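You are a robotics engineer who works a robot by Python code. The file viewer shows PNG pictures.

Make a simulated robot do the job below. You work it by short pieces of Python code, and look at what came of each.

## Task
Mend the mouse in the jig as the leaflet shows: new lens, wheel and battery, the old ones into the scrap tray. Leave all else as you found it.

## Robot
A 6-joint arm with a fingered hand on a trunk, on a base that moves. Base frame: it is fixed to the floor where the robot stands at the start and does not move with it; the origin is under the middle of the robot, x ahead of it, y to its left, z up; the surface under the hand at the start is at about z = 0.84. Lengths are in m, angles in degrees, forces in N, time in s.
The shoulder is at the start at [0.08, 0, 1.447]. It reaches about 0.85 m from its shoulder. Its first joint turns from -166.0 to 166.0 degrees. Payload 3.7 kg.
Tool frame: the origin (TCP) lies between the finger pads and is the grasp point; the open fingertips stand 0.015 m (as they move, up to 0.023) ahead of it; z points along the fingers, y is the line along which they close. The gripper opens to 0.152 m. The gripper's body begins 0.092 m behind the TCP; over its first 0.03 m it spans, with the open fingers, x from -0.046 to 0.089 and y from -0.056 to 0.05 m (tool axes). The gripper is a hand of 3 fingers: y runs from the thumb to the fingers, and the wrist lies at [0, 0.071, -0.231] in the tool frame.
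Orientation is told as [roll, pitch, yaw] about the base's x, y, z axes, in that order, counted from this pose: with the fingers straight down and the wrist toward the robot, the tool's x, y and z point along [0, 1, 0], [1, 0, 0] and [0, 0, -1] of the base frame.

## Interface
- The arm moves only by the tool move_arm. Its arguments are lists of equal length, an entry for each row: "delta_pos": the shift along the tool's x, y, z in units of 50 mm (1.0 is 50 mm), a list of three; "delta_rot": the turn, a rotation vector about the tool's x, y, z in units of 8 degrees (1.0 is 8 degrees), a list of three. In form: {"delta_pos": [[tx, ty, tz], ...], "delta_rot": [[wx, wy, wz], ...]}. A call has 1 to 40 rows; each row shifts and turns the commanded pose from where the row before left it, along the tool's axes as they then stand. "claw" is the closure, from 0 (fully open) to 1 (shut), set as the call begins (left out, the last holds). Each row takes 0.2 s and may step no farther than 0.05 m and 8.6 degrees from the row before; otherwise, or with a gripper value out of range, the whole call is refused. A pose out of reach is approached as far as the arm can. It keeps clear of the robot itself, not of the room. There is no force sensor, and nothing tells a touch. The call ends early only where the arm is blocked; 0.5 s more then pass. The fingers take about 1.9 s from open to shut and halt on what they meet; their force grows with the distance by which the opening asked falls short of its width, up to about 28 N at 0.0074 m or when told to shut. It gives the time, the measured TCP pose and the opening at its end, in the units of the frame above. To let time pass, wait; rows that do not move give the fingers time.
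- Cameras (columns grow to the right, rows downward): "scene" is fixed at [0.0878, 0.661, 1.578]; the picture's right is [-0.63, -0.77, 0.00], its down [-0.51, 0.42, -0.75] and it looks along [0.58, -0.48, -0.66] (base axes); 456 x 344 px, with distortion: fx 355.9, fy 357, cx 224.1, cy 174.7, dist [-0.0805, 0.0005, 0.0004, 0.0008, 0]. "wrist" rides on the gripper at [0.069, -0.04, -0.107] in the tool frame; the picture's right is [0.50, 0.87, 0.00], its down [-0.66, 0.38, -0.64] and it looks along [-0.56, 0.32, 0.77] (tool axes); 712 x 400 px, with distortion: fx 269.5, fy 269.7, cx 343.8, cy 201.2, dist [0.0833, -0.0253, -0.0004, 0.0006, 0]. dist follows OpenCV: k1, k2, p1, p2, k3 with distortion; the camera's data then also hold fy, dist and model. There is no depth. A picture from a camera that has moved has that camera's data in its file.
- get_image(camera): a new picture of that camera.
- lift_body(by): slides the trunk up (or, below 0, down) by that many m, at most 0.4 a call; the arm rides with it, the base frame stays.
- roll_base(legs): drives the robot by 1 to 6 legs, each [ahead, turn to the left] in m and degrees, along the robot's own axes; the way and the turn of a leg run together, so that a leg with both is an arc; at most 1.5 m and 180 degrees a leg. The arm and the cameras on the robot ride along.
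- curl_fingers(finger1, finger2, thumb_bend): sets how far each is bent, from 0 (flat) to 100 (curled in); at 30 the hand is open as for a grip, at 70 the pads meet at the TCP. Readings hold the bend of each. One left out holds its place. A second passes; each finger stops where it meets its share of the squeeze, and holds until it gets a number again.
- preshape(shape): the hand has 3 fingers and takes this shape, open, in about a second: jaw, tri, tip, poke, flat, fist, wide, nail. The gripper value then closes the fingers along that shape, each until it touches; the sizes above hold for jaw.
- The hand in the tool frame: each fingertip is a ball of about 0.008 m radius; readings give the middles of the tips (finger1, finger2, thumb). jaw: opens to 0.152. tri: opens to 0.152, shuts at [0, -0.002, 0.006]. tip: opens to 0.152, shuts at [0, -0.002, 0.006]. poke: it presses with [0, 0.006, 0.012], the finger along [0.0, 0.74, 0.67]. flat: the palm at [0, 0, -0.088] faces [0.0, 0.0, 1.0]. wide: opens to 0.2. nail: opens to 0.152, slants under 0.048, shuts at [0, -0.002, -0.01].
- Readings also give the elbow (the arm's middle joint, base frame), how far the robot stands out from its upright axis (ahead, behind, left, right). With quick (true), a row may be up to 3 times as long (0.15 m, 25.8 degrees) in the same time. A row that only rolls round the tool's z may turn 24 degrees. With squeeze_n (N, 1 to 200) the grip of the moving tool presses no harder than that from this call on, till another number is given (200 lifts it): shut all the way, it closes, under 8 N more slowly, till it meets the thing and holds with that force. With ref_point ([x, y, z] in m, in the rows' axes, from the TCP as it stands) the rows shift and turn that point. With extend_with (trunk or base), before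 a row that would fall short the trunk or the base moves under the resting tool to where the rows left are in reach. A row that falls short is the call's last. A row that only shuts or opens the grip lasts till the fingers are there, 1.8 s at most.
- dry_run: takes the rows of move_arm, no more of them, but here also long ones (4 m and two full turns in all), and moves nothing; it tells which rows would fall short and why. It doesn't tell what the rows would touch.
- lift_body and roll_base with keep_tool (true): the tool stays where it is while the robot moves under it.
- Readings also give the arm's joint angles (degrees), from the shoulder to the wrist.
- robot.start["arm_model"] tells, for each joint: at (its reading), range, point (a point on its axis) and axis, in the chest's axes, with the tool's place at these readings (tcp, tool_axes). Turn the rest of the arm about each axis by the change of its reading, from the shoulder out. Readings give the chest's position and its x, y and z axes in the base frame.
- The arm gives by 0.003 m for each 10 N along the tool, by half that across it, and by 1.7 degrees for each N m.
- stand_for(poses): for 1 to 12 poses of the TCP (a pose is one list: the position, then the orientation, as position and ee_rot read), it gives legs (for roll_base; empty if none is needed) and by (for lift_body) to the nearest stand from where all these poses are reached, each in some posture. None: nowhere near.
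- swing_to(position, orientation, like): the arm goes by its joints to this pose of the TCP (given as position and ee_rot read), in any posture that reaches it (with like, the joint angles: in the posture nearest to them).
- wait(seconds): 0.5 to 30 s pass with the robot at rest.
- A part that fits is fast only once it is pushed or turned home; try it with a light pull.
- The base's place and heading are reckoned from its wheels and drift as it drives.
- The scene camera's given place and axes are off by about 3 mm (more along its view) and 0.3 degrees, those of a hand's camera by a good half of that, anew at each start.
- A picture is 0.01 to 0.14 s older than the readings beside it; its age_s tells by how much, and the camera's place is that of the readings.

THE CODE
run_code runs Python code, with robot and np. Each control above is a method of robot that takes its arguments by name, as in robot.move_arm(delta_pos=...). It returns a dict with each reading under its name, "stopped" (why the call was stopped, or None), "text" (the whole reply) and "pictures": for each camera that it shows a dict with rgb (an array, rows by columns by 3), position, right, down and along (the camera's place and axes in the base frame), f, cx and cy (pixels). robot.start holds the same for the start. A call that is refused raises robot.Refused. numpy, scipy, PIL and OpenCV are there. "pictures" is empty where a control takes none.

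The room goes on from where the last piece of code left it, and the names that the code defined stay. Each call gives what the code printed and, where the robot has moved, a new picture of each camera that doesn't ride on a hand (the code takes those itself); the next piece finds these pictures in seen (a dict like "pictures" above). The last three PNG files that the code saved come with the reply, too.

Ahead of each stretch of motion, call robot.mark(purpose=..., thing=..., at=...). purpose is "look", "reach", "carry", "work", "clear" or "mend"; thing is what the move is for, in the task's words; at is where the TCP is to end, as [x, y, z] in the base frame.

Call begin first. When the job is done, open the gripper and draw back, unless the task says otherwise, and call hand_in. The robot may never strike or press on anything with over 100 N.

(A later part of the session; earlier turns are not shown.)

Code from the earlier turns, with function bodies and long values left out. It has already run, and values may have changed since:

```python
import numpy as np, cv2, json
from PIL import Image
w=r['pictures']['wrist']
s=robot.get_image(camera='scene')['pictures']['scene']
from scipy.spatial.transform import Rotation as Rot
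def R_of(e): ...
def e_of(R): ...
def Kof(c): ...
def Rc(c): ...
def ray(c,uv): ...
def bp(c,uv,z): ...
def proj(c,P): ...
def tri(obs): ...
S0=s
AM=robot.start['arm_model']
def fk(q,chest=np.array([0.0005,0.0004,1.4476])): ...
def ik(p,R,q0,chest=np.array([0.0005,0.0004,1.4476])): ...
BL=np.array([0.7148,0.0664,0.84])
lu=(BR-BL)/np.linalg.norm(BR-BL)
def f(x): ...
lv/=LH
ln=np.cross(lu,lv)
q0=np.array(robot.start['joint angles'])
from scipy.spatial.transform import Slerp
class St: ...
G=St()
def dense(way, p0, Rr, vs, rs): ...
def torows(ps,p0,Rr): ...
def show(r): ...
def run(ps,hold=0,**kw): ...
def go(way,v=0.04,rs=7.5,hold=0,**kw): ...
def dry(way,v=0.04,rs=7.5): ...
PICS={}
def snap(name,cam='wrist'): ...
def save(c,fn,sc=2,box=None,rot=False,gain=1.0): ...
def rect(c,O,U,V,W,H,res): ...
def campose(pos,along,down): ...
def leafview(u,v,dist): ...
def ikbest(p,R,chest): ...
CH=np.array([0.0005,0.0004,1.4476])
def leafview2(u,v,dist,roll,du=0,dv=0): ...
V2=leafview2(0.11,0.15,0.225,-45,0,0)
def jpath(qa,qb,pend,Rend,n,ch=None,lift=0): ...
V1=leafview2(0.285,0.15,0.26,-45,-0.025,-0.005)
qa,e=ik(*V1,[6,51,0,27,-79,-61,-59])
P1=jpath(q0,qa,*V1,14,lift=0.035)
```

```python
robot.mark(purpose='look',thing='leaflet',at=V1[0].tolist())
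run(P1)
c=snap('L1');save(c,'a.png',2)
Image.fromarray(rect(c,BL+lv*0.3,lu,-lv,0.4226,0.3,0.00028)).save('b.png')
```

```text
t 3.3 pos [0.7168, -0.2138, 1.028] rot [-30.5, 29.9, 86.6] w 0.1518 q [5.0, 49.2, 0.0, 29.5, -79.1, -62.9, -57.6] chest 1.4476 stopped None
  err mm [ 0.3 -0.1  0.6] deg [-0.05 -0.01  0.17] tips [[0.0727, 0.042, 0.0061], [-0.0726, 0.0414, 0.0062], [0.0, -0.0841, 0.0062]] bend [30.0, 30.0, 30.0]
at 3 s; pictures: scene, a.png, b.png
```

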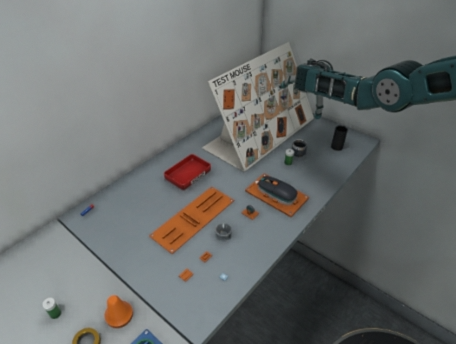

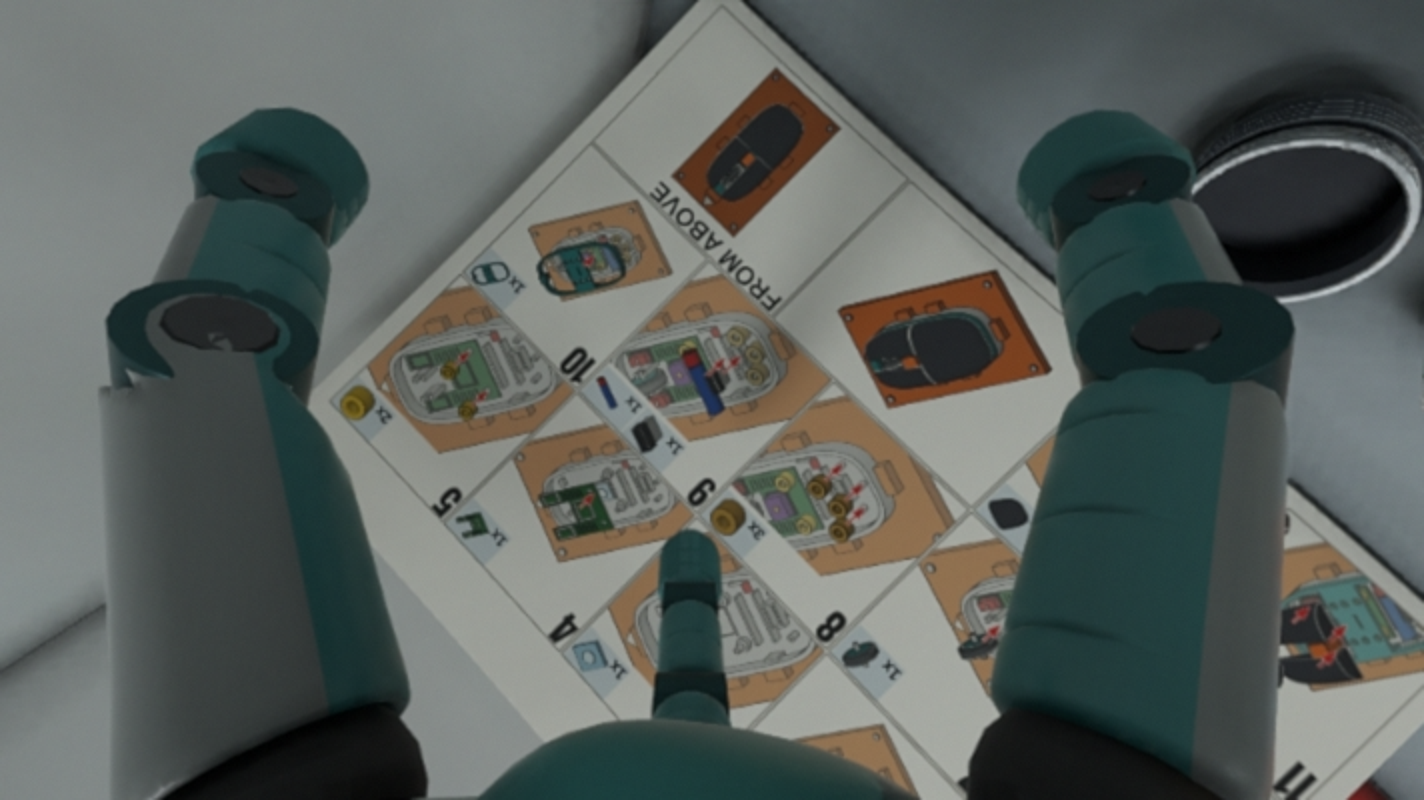

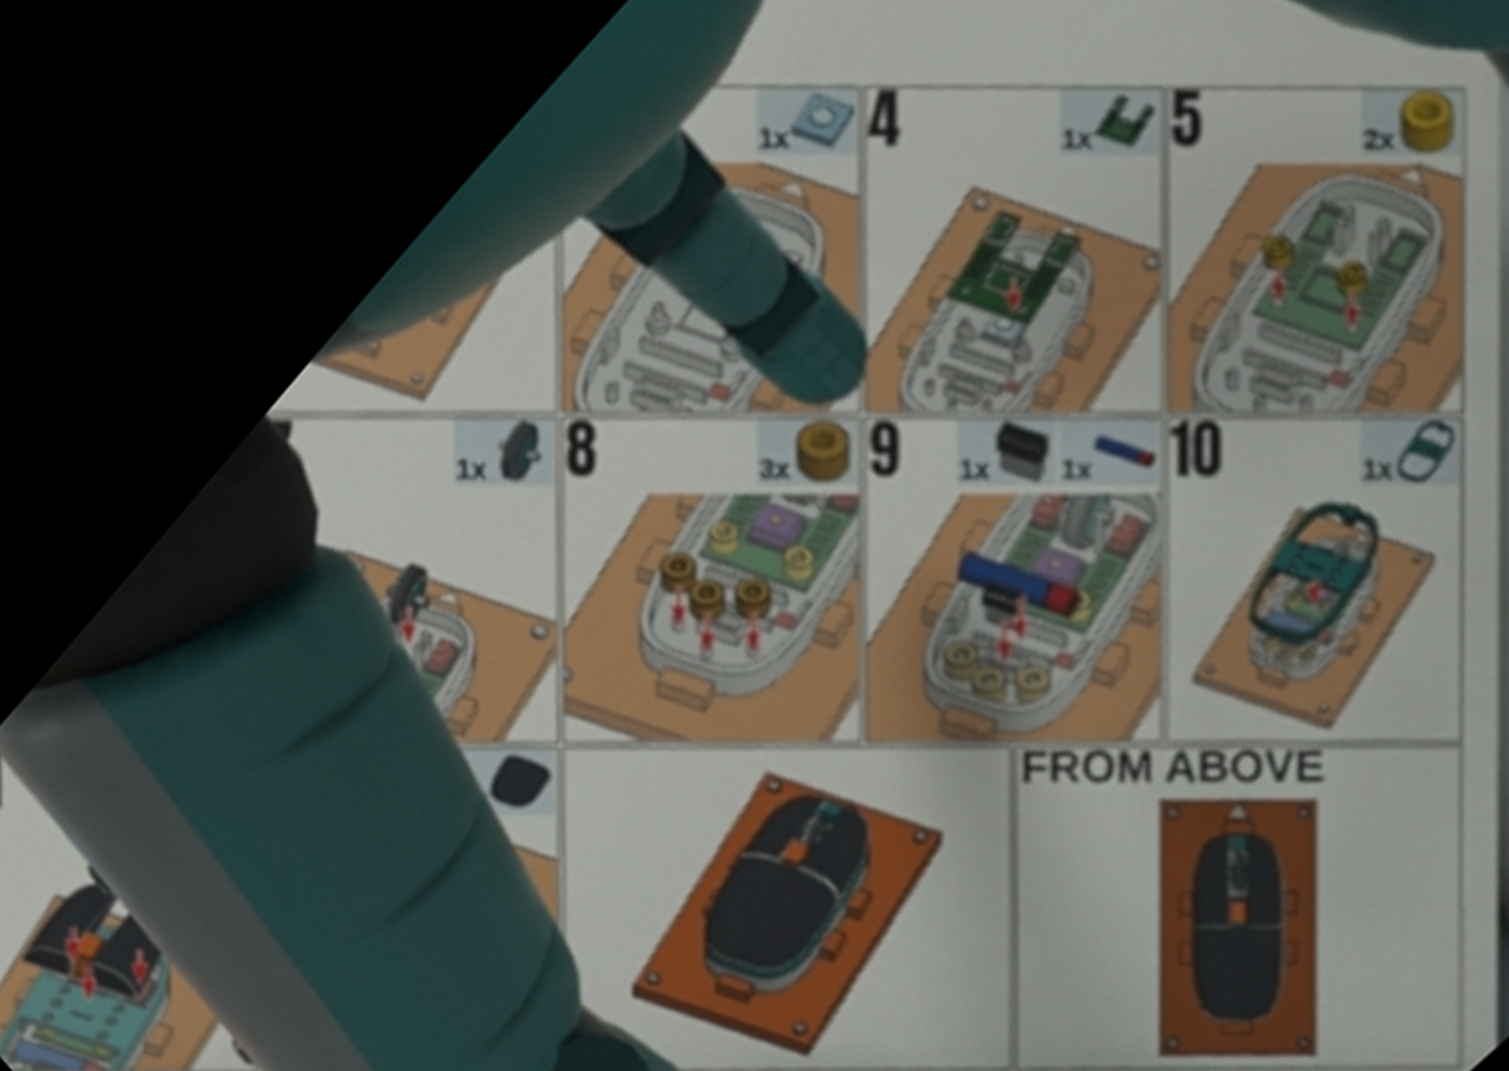

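```python
V2=leafview2(0.125,0.135,0.215,-45,0,0)
T=V2[0]+np.array(robot.start['fingertips'])@V2[1].T;print(T,(T-BL)@ln)
dry([V2])
robot.mark(purpose='look',thing='leaflet',at=V2[0].tolist())
go([V2],v=0.035)
c=snap('L2');save(c,'a.png',2)
Image.fromarray(rect(c,BL+lv*0.3,lu,-lv,0.3,0.3,0.00024)).save('b.png')
```

```text
[[ 0.6661 -0.046   0.9384]
 [ 0.7924 -0.0102  1.0007]
 [ 0.7332 -0.1399  1.0271]] [0.1056 0.0246 0.1051]
4 would fall short: row 3, 4 (row 3: the arm is stretched; short by 0.02 m and 1.0 degrees; the last pose is in reach with the trunk moved by -0.15 m; with extend_with the robot looks for a place from which the rows are in reach)
fingertips at the last pose, as now bent (base frame): [[0.666, -0.046, 0.938], [0.793, -0.01, 1.001], [0.733, -0.14, 1.027]]
t 4.5 pos [0.7213, -0.1232, 1.0092] rot [-29.5, 28.6, 89.7] w 0.1518 q [-3.9, 54.4, 0.0, 14.9, -80.6, -67.0, -47.1] chest 1.4473 stopped None
  err mm [ -6.2 -60.4  15.8] deg [-1.34 -0.7  -1.93] tips [[0.0727, 0.042, 0.0061], [-0.0726, 0.0414, 0.0062], [0.0, -0.0841, 0.0062]] bend [30.0, 30.0, 30.0]
at 4 s; pictures: scene, a.png, b.png
```

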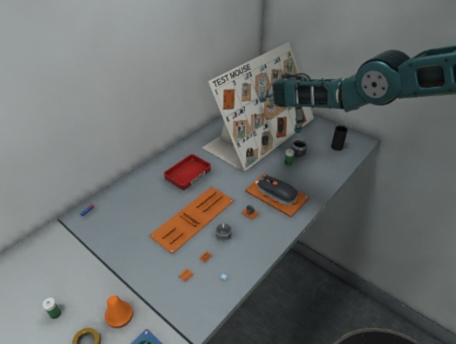

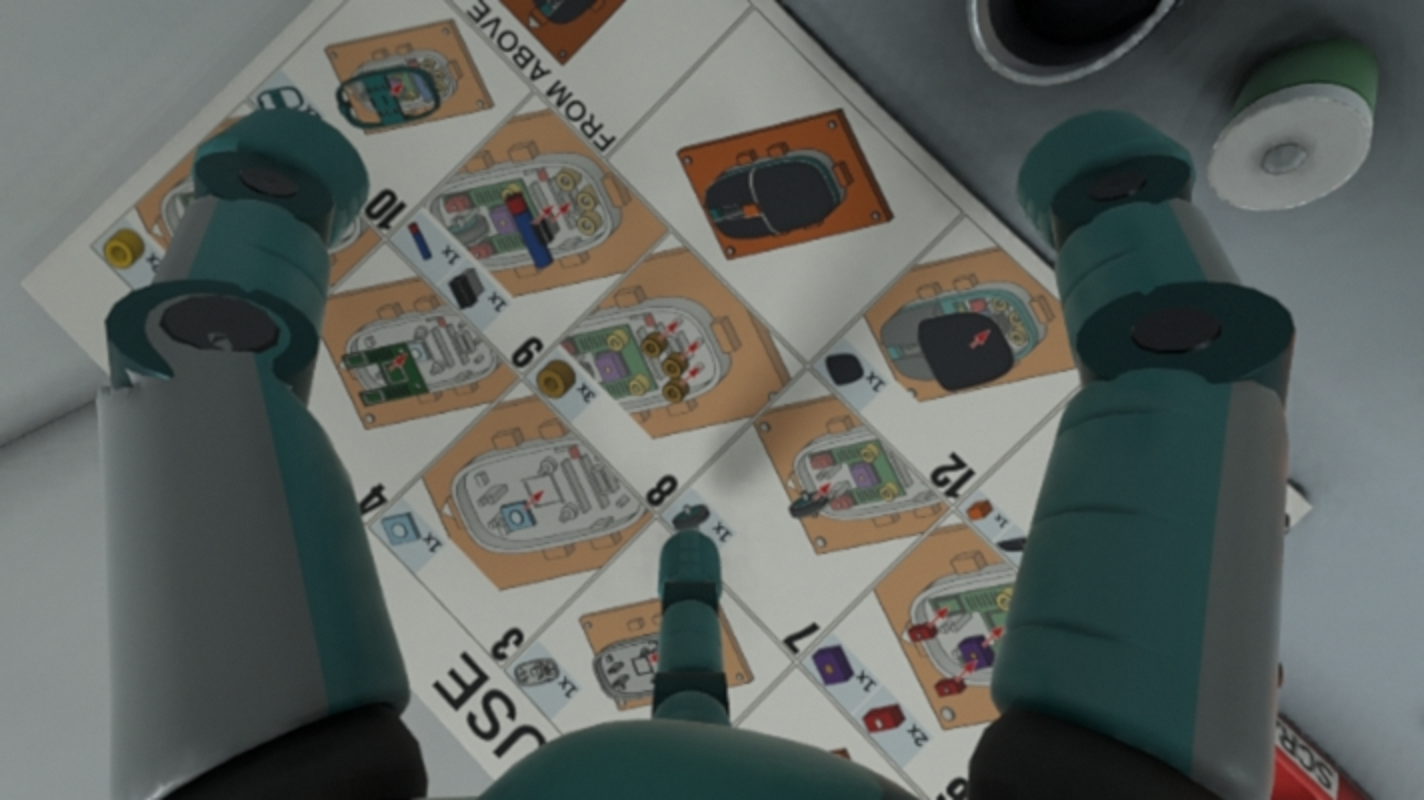

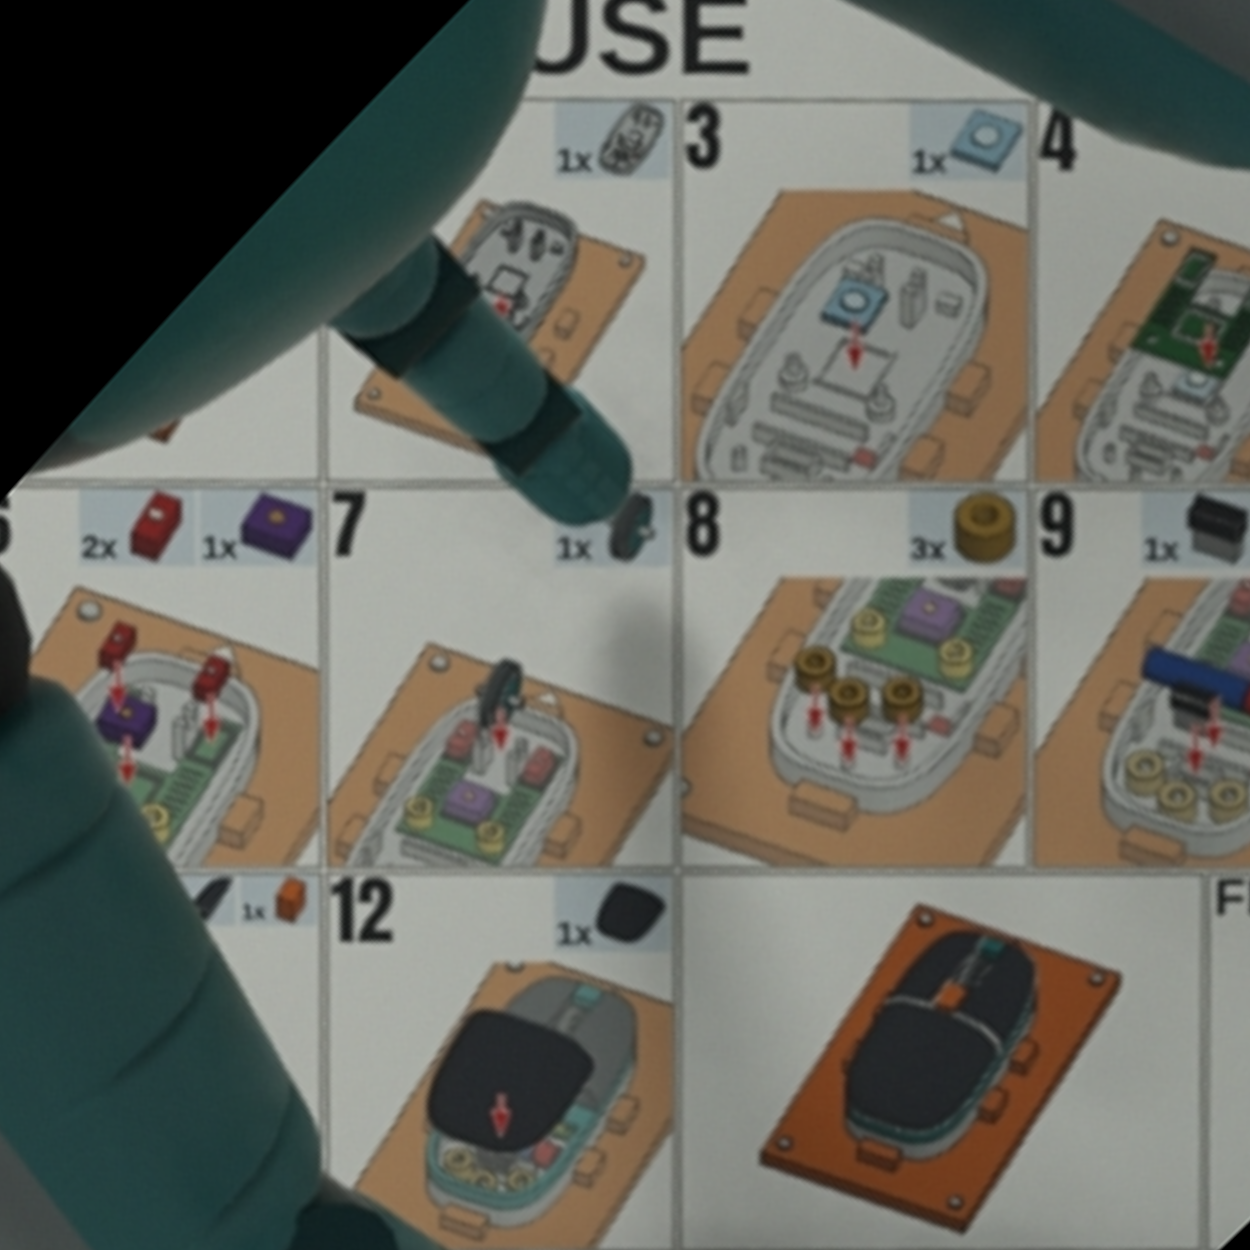

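```python
print(G.last['text'])
def sync(r=None):
    r=r or G.last;G.p=np.array(r['position']);G.R=R_of(r['ee_rot'])
sync()
def run(ps,hold=0,check=True,**kw):
    ps=list(ps)+[ps[-1] if ps else (G.p,G.R)]*hold
    dp,dr=torows(ps,G.p,G.R)
    if check:
        d=robot.dry_run(delta_pos=dp,delta_rot=dr)
        if 'every row is in reach' not in d['text']: raise RuntimeError(d['text'])
    r=robot.move_arm(delta_pos=dp,delta_rot=dr,**kw)
    G.p,G.R=ps[-1][0].copy(),ps[-1][1].copy();G.last=r;show(r)
    if r['stopped']: print(r['text']);raise RuntimeError('stopped')
    return r
V3=leafview2(0.055,0.11,0.235,-45,0,0.01)
T=V3[0]+np.array(robot.start['fingertips'])@V3[1].T;print(T,(T-BL)@ln)
dry([V3])
```

```text
clock: 4.5
position: [0.7213, -0.1232, 1.0092]
ee_rot: [-29.5, 28.6, 89.7]
grip_width: 0.1518
shape: jaw
bend: [30.0, 30.0, 30.0]
fingertips: [[0.0727, 0.042, 0.0061], [-0.0726, 0.0414, 0.0062], [0.0, -0.0841, 0.0062]]
joint angles: [-3.9, 54.4, 0.0, 14.9, -80.6, -67.0, -47.1]
elbow: [0.3745, 0.0197, 1.2775]
out of reach, approached as far as the arm can: row 4 (row 4: the arm is stretched; short by 0.03 m and 1.0 degrees)
joints allow a turn about the tool's z of: [0.0, -70.0]
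trunk travel left (down, up): [-0.808, 0.032]
robot x, y, heading: [0.0002, 0.0049, 0.0]
stands out: [0.802, 0.268, 0.304, 0.304]
chest position: [0.0005, 0.0006, 1.4473]
chest axes: [[1.0, 0.0, -0.0001], [0.0, 1.0, -0.0001], [0.0001, 0.0001, 1.0]]
[[ 0.6257  0.0187  0.9334]
 [ 0.7545  0.0549  0.9901]
 [ 0.6965 -0.0746  1.0198]] [0.1293 0.0432 0.1244]
4 every row is in reach
fingertips at the last pose, as now bent (base frame): [[0.625, 0.02, 0.933], [0.754, 0.057, 0.99], [0.696, -0.073, 1.019]]
at 4 s; pictures: scene
```

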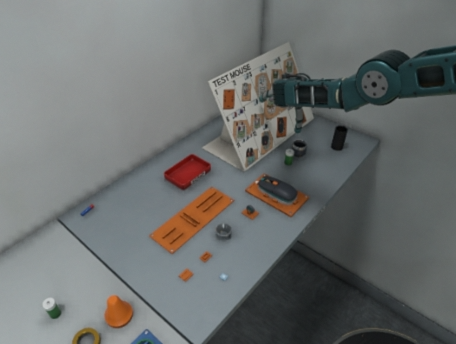

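```python
robot.mark(purpose='look',thing='leaflet',at=V3[0].tolist())
go([V3],v=0.035)
c=snap('L3');save(c,'a.png',2)
Image.fromarray(rect(c,BL+lv*0.3,lu,-lv,0.2,0.3,0.00022)).save('b.png')
```

```text
t 5.8 pos [0.6878, 0.0034, 0.9858] rot [-26.1, 27.1, 93.2] w 0.1518 q [-17.3, 51.4, 0.0, 18.1, -74.6, -77.5, -47.9] chest 1.4479 stopped None
  err mm [-1.6  1.1 -0.1] deg [ 0.41 -0.06 -0.  ] tips [[0.0727, 0.042, 0.0061], [-0.0726, 0.0414, 0.0062], [0.0, -0.0841, 0.0062]] bend [30.0, 30.0, 30.0]
at 6 s; pictures: scene, a.png, b.png
```

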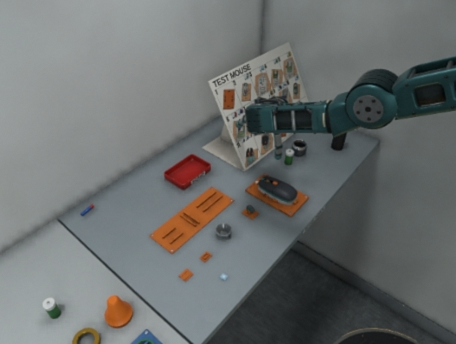

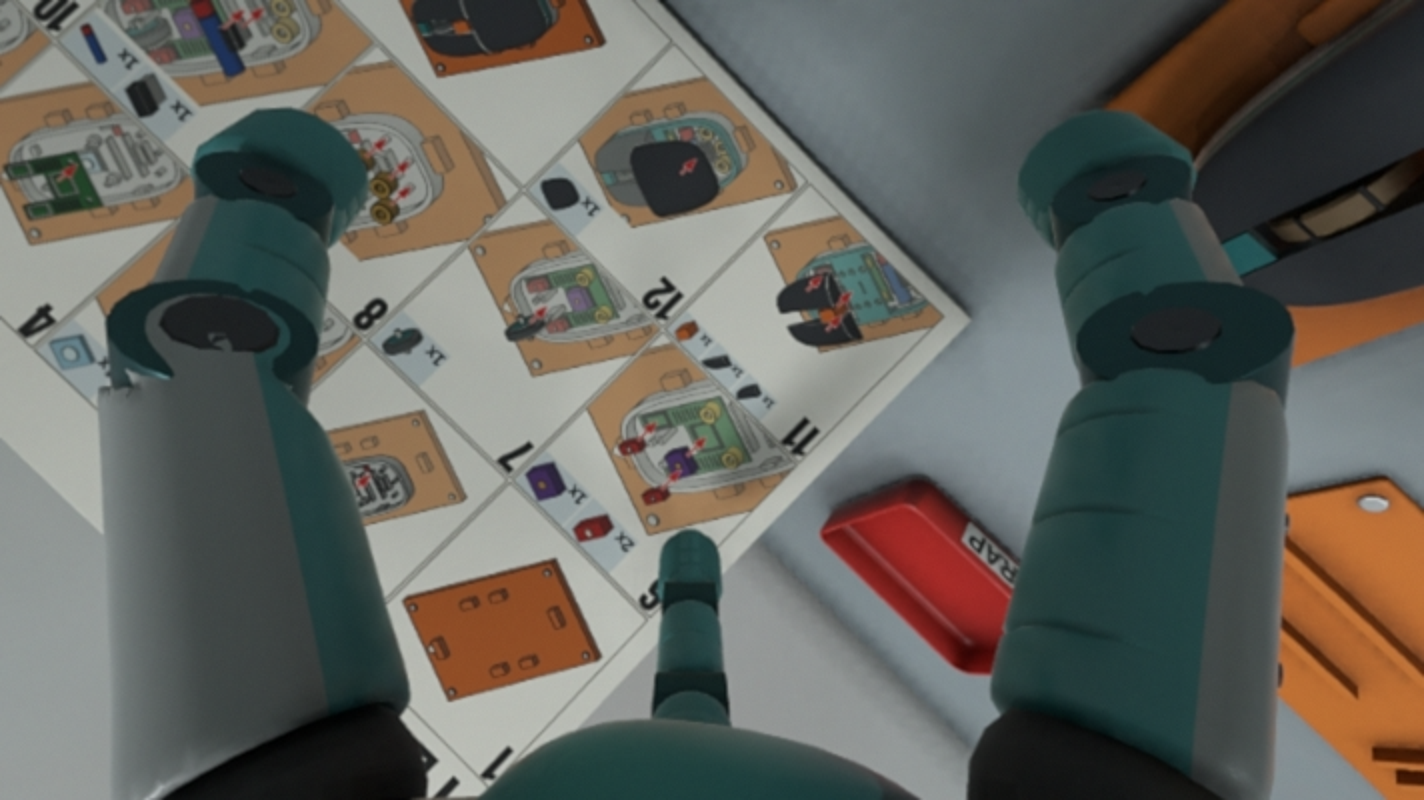

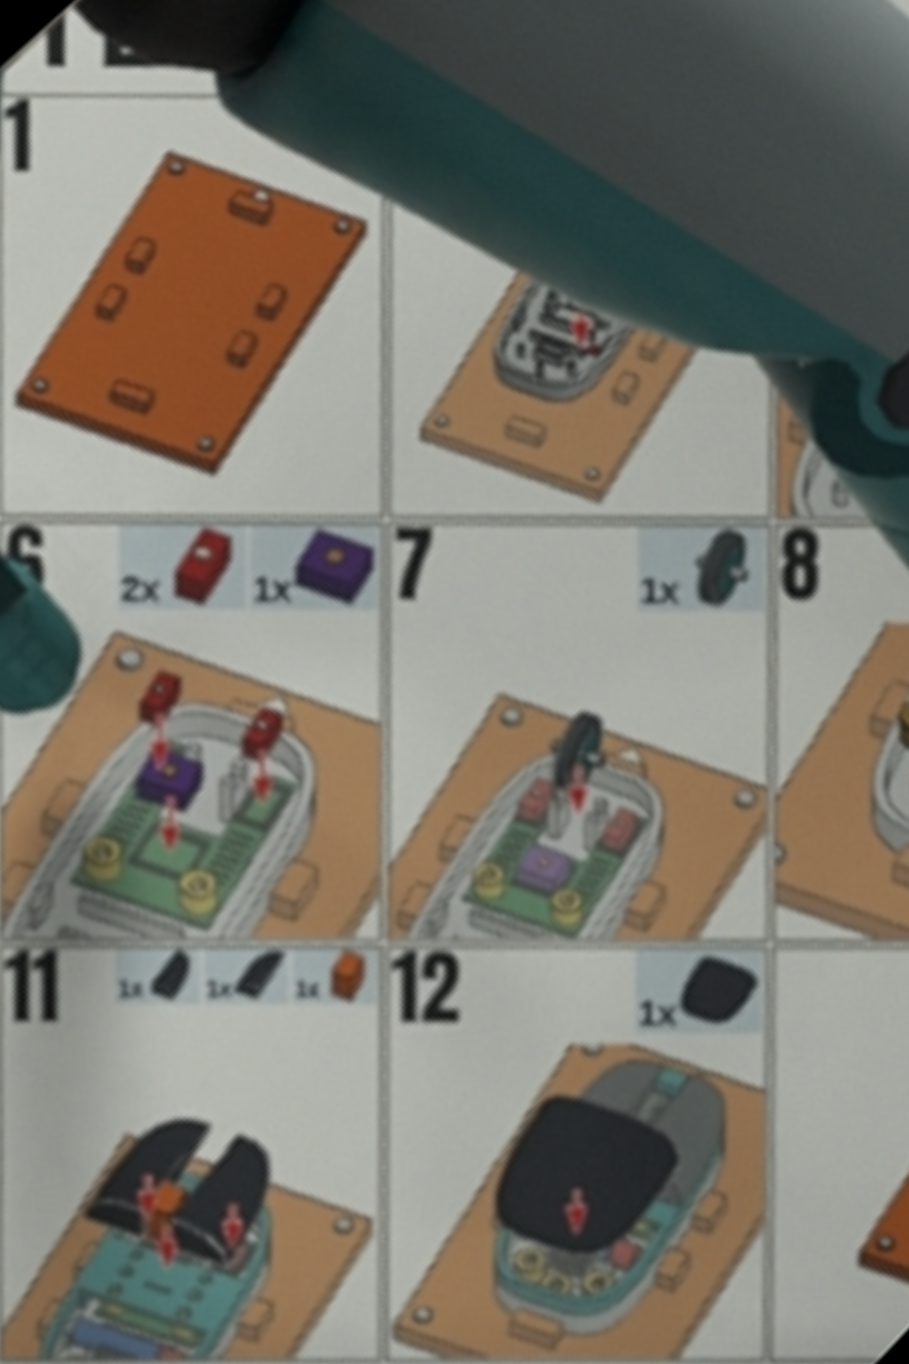

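```python
sync()
tgt=np.array([0.575,0.06,0.945])
robot.mark(purpose='reach',thing='mouse cover',at=tgt.tolist())
Rm=Slerp([0,1],Rot.from_matrix([G.R,R_of([0,0,112])]))(0.6).as_matrix()
go([(np.array([0.615,0.04,0.975]),Rm),(tgt,R_of([0,0,112]))],v=0.035)
c=snap('M1');save(c,'a.png',2,gain=1.3)
save(c,'b.png',5,box=(220,10,480,250),gain=1.6)
```

```text
t 7.7 pos [0.5773, 0.0598, 0.9441] rot [0.2, 0.1, 112.4] w 0.1518 q [-15.0, 34.7, 0.0, 60.4, -39.7, -89.4, -99.1] chest 1.4479 stopped None
  err mm [ 2.3 -0.2 -0.9] deg [-0.17  0.15  0.4 ] tips [[0.0727, 0.042, 0.0061], [-0.0726, 0.0414, 0.0062], [0.0, -0.0841, 0.0062]] bend [30.0, 30.0, 30.0]
at 8 s; pictures: scene, a.png, b.png
```

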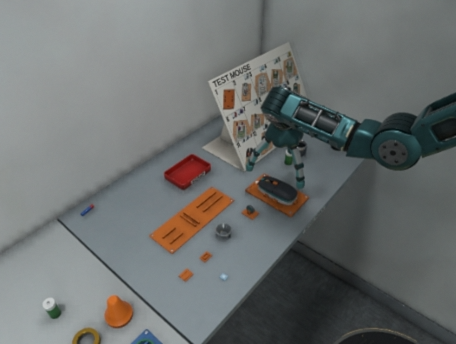

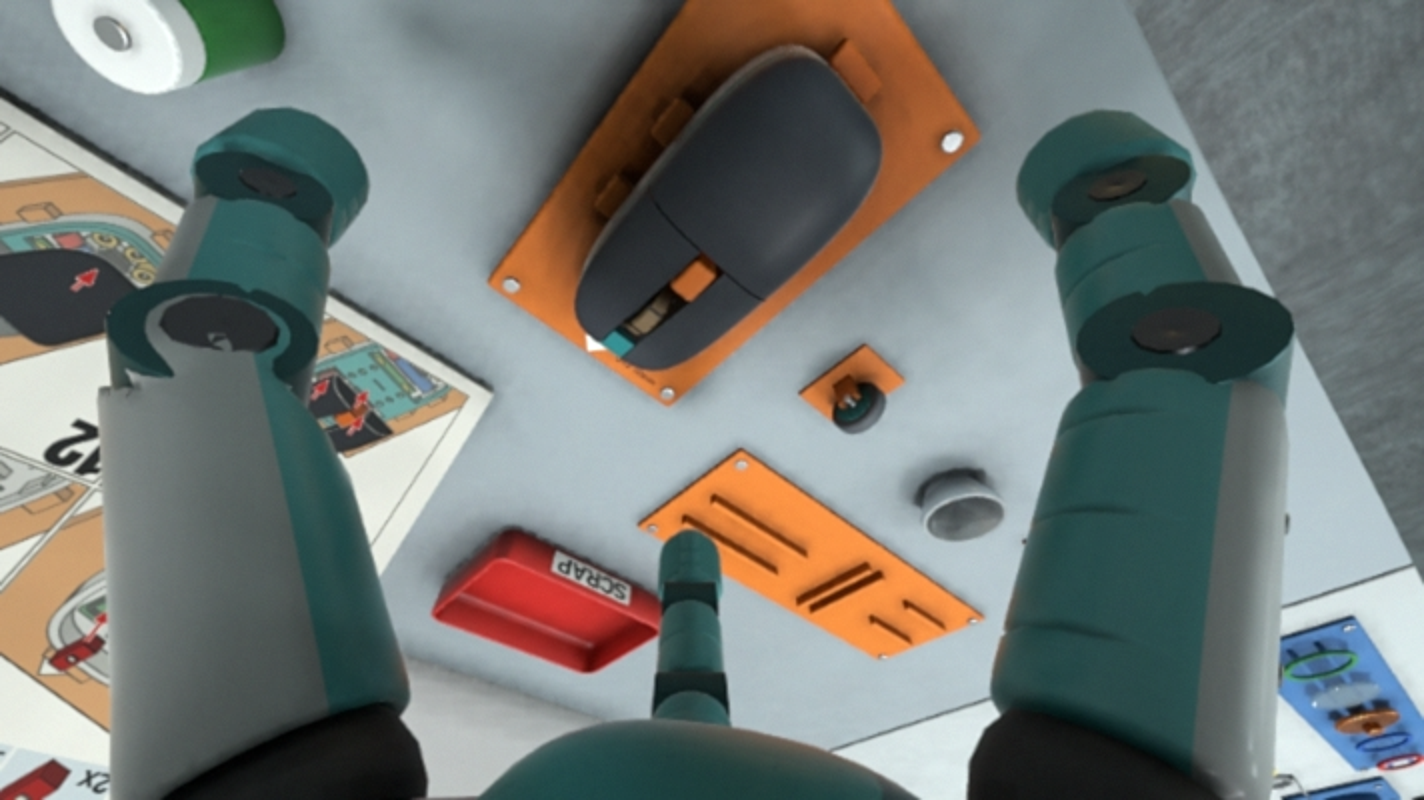

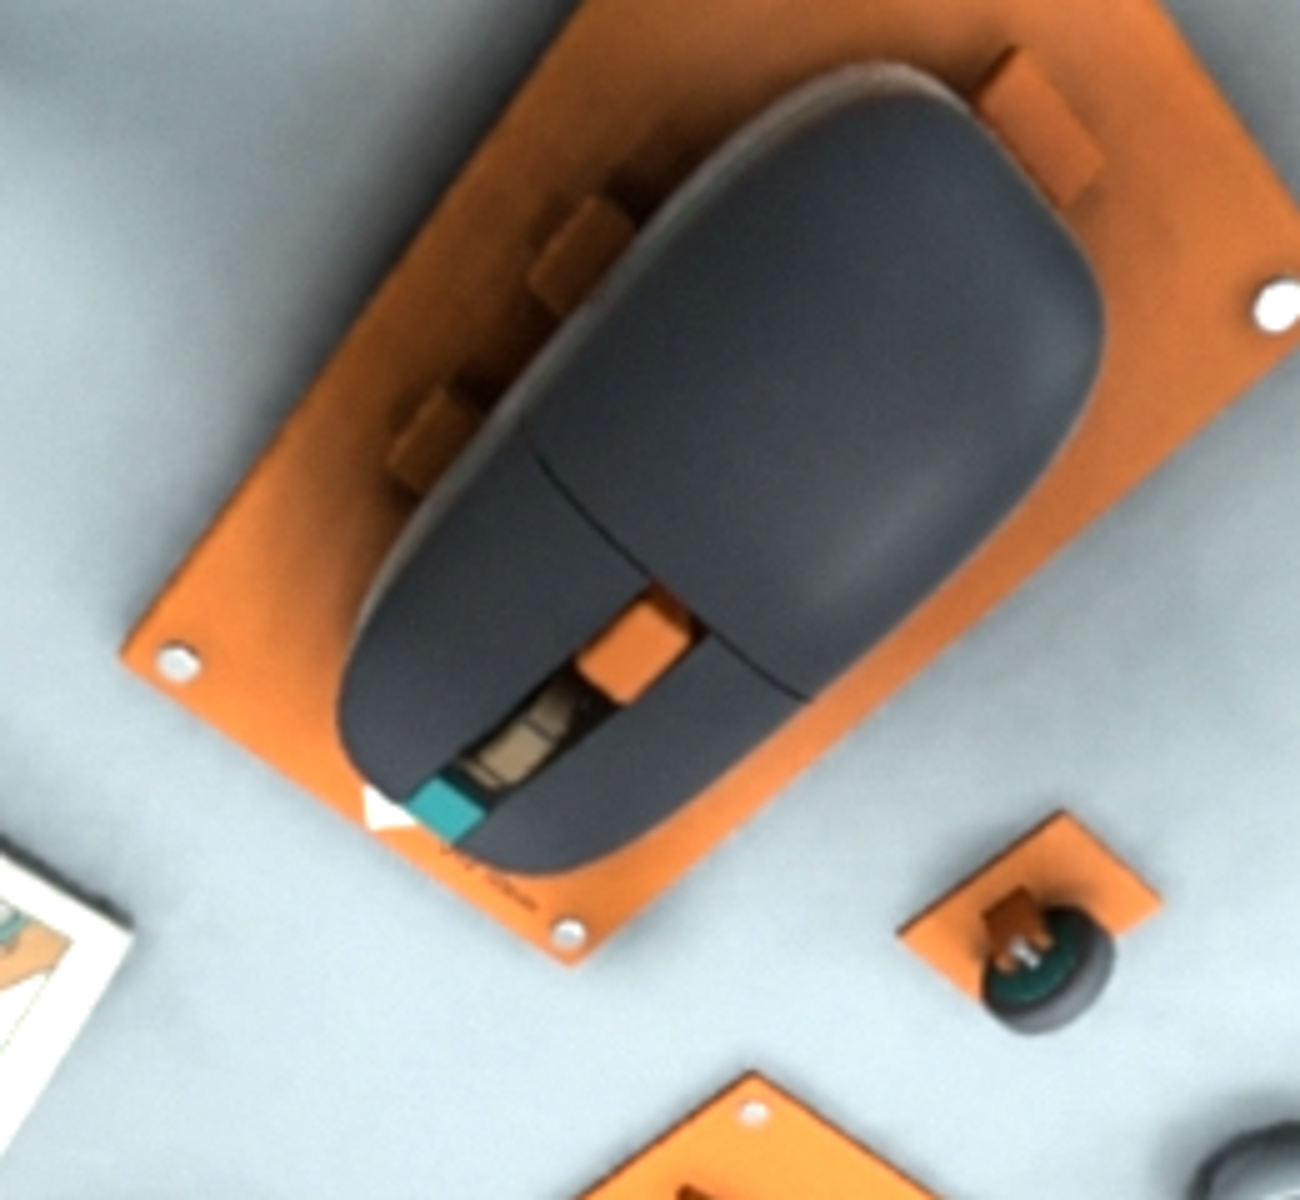

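```python
def wristpt(p,R): return p+R@(R_of([0,0,0]).T@(np.array([0.587,-0.1397,-0.2937])-np.array(AM['tcp'])))
def ik_at(p,R,base,dz,qs=None):
    Rz=Rot.from_euler('z',base[2],degrees=True).as_matrix()
    pl=Rz.T@(np.array(p)-np.array([base[0],base[1],0]));Rl=Rz.T@R
    az=np.degrees(np.arctan2(pl[1],pl[0]-0.08));rel=(e_of(Rl)[2]-az+180)%360-180
    qs=[-az,30,0,70,-40*np.sin(np.radians(rel)),-85,np.clip(-rel,-170,170)]
    q,e=ik(pl,Rl,qs,np.array([0,0,1.4476+dz]));return q,e
def yawrange(p,base,dz):
    out=''
    for y in range(0,360,15):
        q,e=ik_at(p,R_of([0,0,y]),base,dz);out+='#' if e<.5 and q[3]>17 and q[5]>-113 else '.'
    return out
locs={'jig':(.575,.06),'restR':(.665,.235),'restL':(.635,.39),'cup':(.555,.28),'lens':(.456,.363),'tray':(.80,.21)}
print(' '*8+'0     90    180   270')
for base,dz in [((.131,.097,35),-.03),((.131,.097,35),-.08),((.16,.12,35),0),((.16,.12,35),-.05)]:
    print(base,dz)
    for k,v in locs.items(): print(k.ljust(7),yawrange([*v,.87],base,dz),yawrange([*v,.94],base,dz))
```

```text
0     90    180   270
(0.131, 0.097, 35) -0.03
jig     ....#######.#######..... ......#####.######......
restR   .....########.#######... ......#######.#######...
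restL   ........######.######... ......########.########.
cup     .......##############... ........#####.######....
lens    ........#######.######.. ..........#####.#####...
tray    ........................ ..........######........
(0.131, 0.097, 35) -0.08
jig     .....######.######...... .......####.#####.......
restR   ..#..########.#######... .......######.#####.....
restL   ......########.########. ........######.######...
cup     ........#####.######.... .........####.#####.....
lens    .........######.#####... ...........####.####....
tray    ...........####......... .........########.......
(0.16, 0.12, 35) 0
jig     ...########.#######..... .....######.######......
restR   ....##################.. ......#######.######....
restL   .......#######.#######.. ......########.########.
cup     ......#######.#######... ........#####.######....
lens    ........#######.######.. .........######.#####...
tray    ........................ .........###.####.......
(0.16, 0.12, 35) -0.05
jig     .....######.######...... ......#####.#####.......
restR   .....################... .......######.#####.....
restL   ....##########.######### ........######.######...
cup     .......######.######.... .........####.#####.....
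lens    .........######.#####... ..........#####.####....
tray    ..........##.###........ ........####.#####......
at 8 s; pictures: none, as the robot has not moved
```

```python
robot.mark(purpose='reach',thing='mouse cover',at=G.last['position'])
r=robot.roll_base(legs=[[0,25],[0.19,25]],keep_tool=True);G.last=r;print(r['text']);sync()
c=snap('M2');save(c,'a.png',2,gain=1.3)
```

```text
clock: 16.2
position: [0.5749, 0.065, 0.9438]
ee_rot: [0.2, 0.0, 112.9]
grip_width: 0.1518
shape: jaw
bend: [30.0, 30.0, 30.0]
fingertips: [[0.0727, 0.042, 0.0061], [-0.0726, 0.0414, 0.0062], [0.0, -0.0841, 0.0062]]
joint angles: [58.1, 10.2, 0.0, 100.0, -33.7, -87.7, -126.2]
elbow: [0.2923, 0.1663, 1.1166]
trunk travel left (down, up): [-0.808, 0.032]
robot x, y, heading: [0.1471, 0.1152, 50.4]
stands out: [0.327, 0.268, 0.304, 0.449]
chest position: [0.1491, 0.1163, 1.4474]
chest axes: [[0.6374, 0.7705, 0.0], [-0.7705, 0.6374, 0.0002], [0.0001, -0.0001, 1.0]]
at 16 s; pictures: scene, a.png
```

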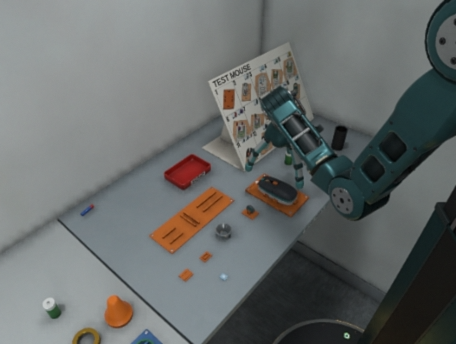

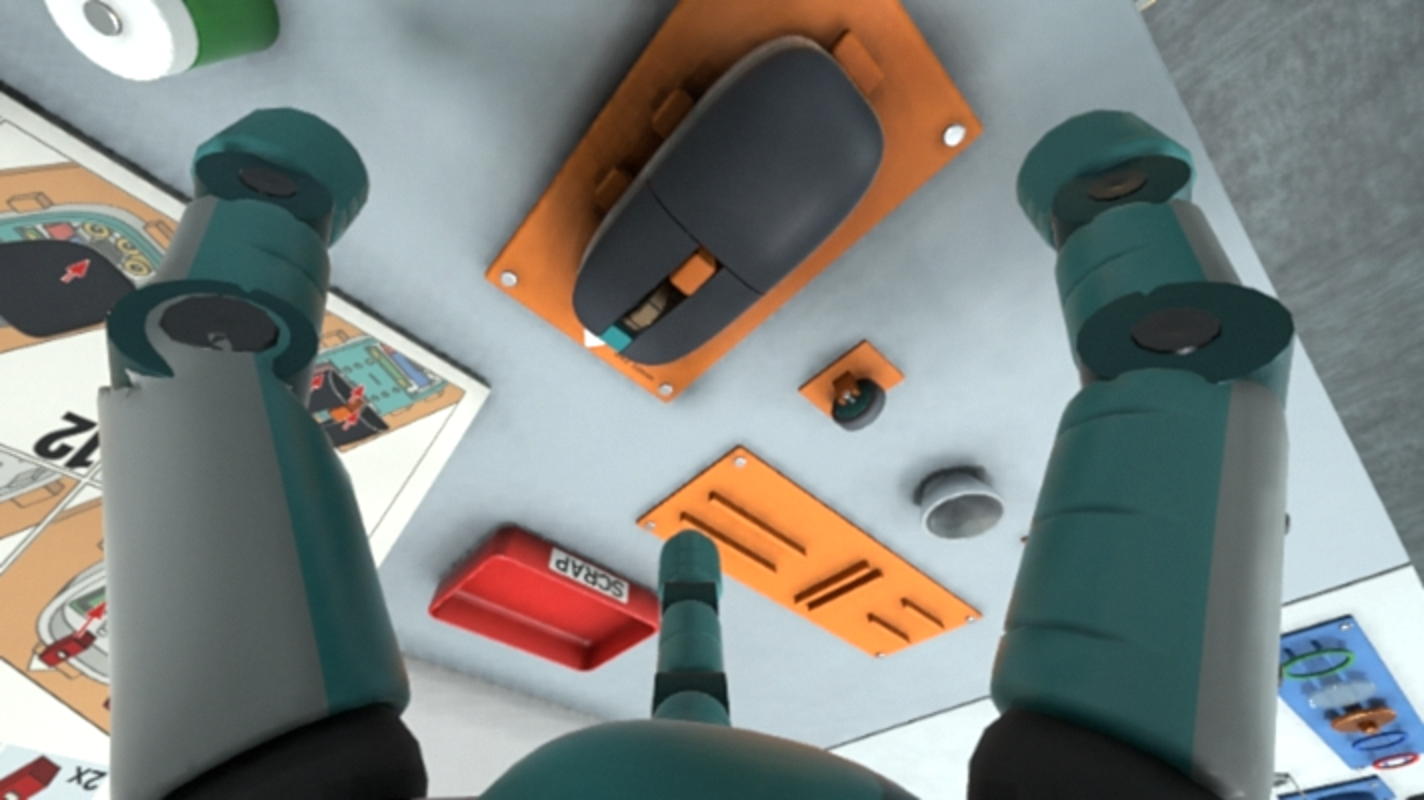

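```python
from PIL import ImageDraw
def crop(c,box,sc,fn=None,gain=1.0,pts=None,lines=None,gamma=1.0,ticks=True):
    x0,y0,x1,y1=box;a=c['rgb'][y0:y1,x0:x1].astype(float)/255
    a=(np.clip(a*gain,0,1)**gamma*255).astype(np.uint8)
    im=Image.fromarray(a).resize(((x1-x0)*sc,(y1-y0)*sc),Image.BICUBIC);d=ImageDraw.Draw(im)
    T=lambda uv:((uv[0]-x0+.5)*sc,(uv[1]-y0+.5)*sc)
    if ticks:
        for x in range((x0//10+1)*10,x1,10): X=T((x,0))[0];d.line([X,0,X,8],fill='yellow');d.text((X+2,8),str(x),fill='yellow')
        for y in range((y0//10+1)*10,y1,10): Y=T((0,y))[1];d.line([0,Y,8,Y],fill='yellow');d.text((10,Y-5),str(y),fill='yellow')
    for L in (lines or []):
        col='cyan'
        if isinstance(L,tuple):L,col=L
        d.line([T(p) for p in proj(c,L)],fill=col)
    if pts is not None:
        for p in proj(c,pts): X,Y=T(p);d.ellipse([X-2,Y-2,X+2,Y+2],outline='red')
    if fn:im.save(fn)
    return im
def blob(c,uv,r=6,ch=2):
    x,y=int(round(uv[0])),int(round(uv[1]));a=c['rgb'][y-r:y+r+1,x-r:x+r+1,ch].astype(float)
    a=np.clip(a-np.median(a)-0.15*(a.max()-np.median(a)),0,None);a=np.minimum(a,0.5*a.max())
    Y,X=np.mgrid[-r:r+1,-r:r+1];return np.array([x+(a*X).sum()/a.sum(),y+(a*Y).sum()/a.sum()])
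crop(S0,(235,165,320,225),14,'a.png',gain=1.4)
crop(PICS['M2'],(235,0,500,215),5,'b.png',gain=1.2,gamma=.7)
crop(PICS['M2'],(310,160,510,340),6,'c.png',gain=1.0)
```

```text
at 16 s; pictures: a.png, b.png, c.png
```

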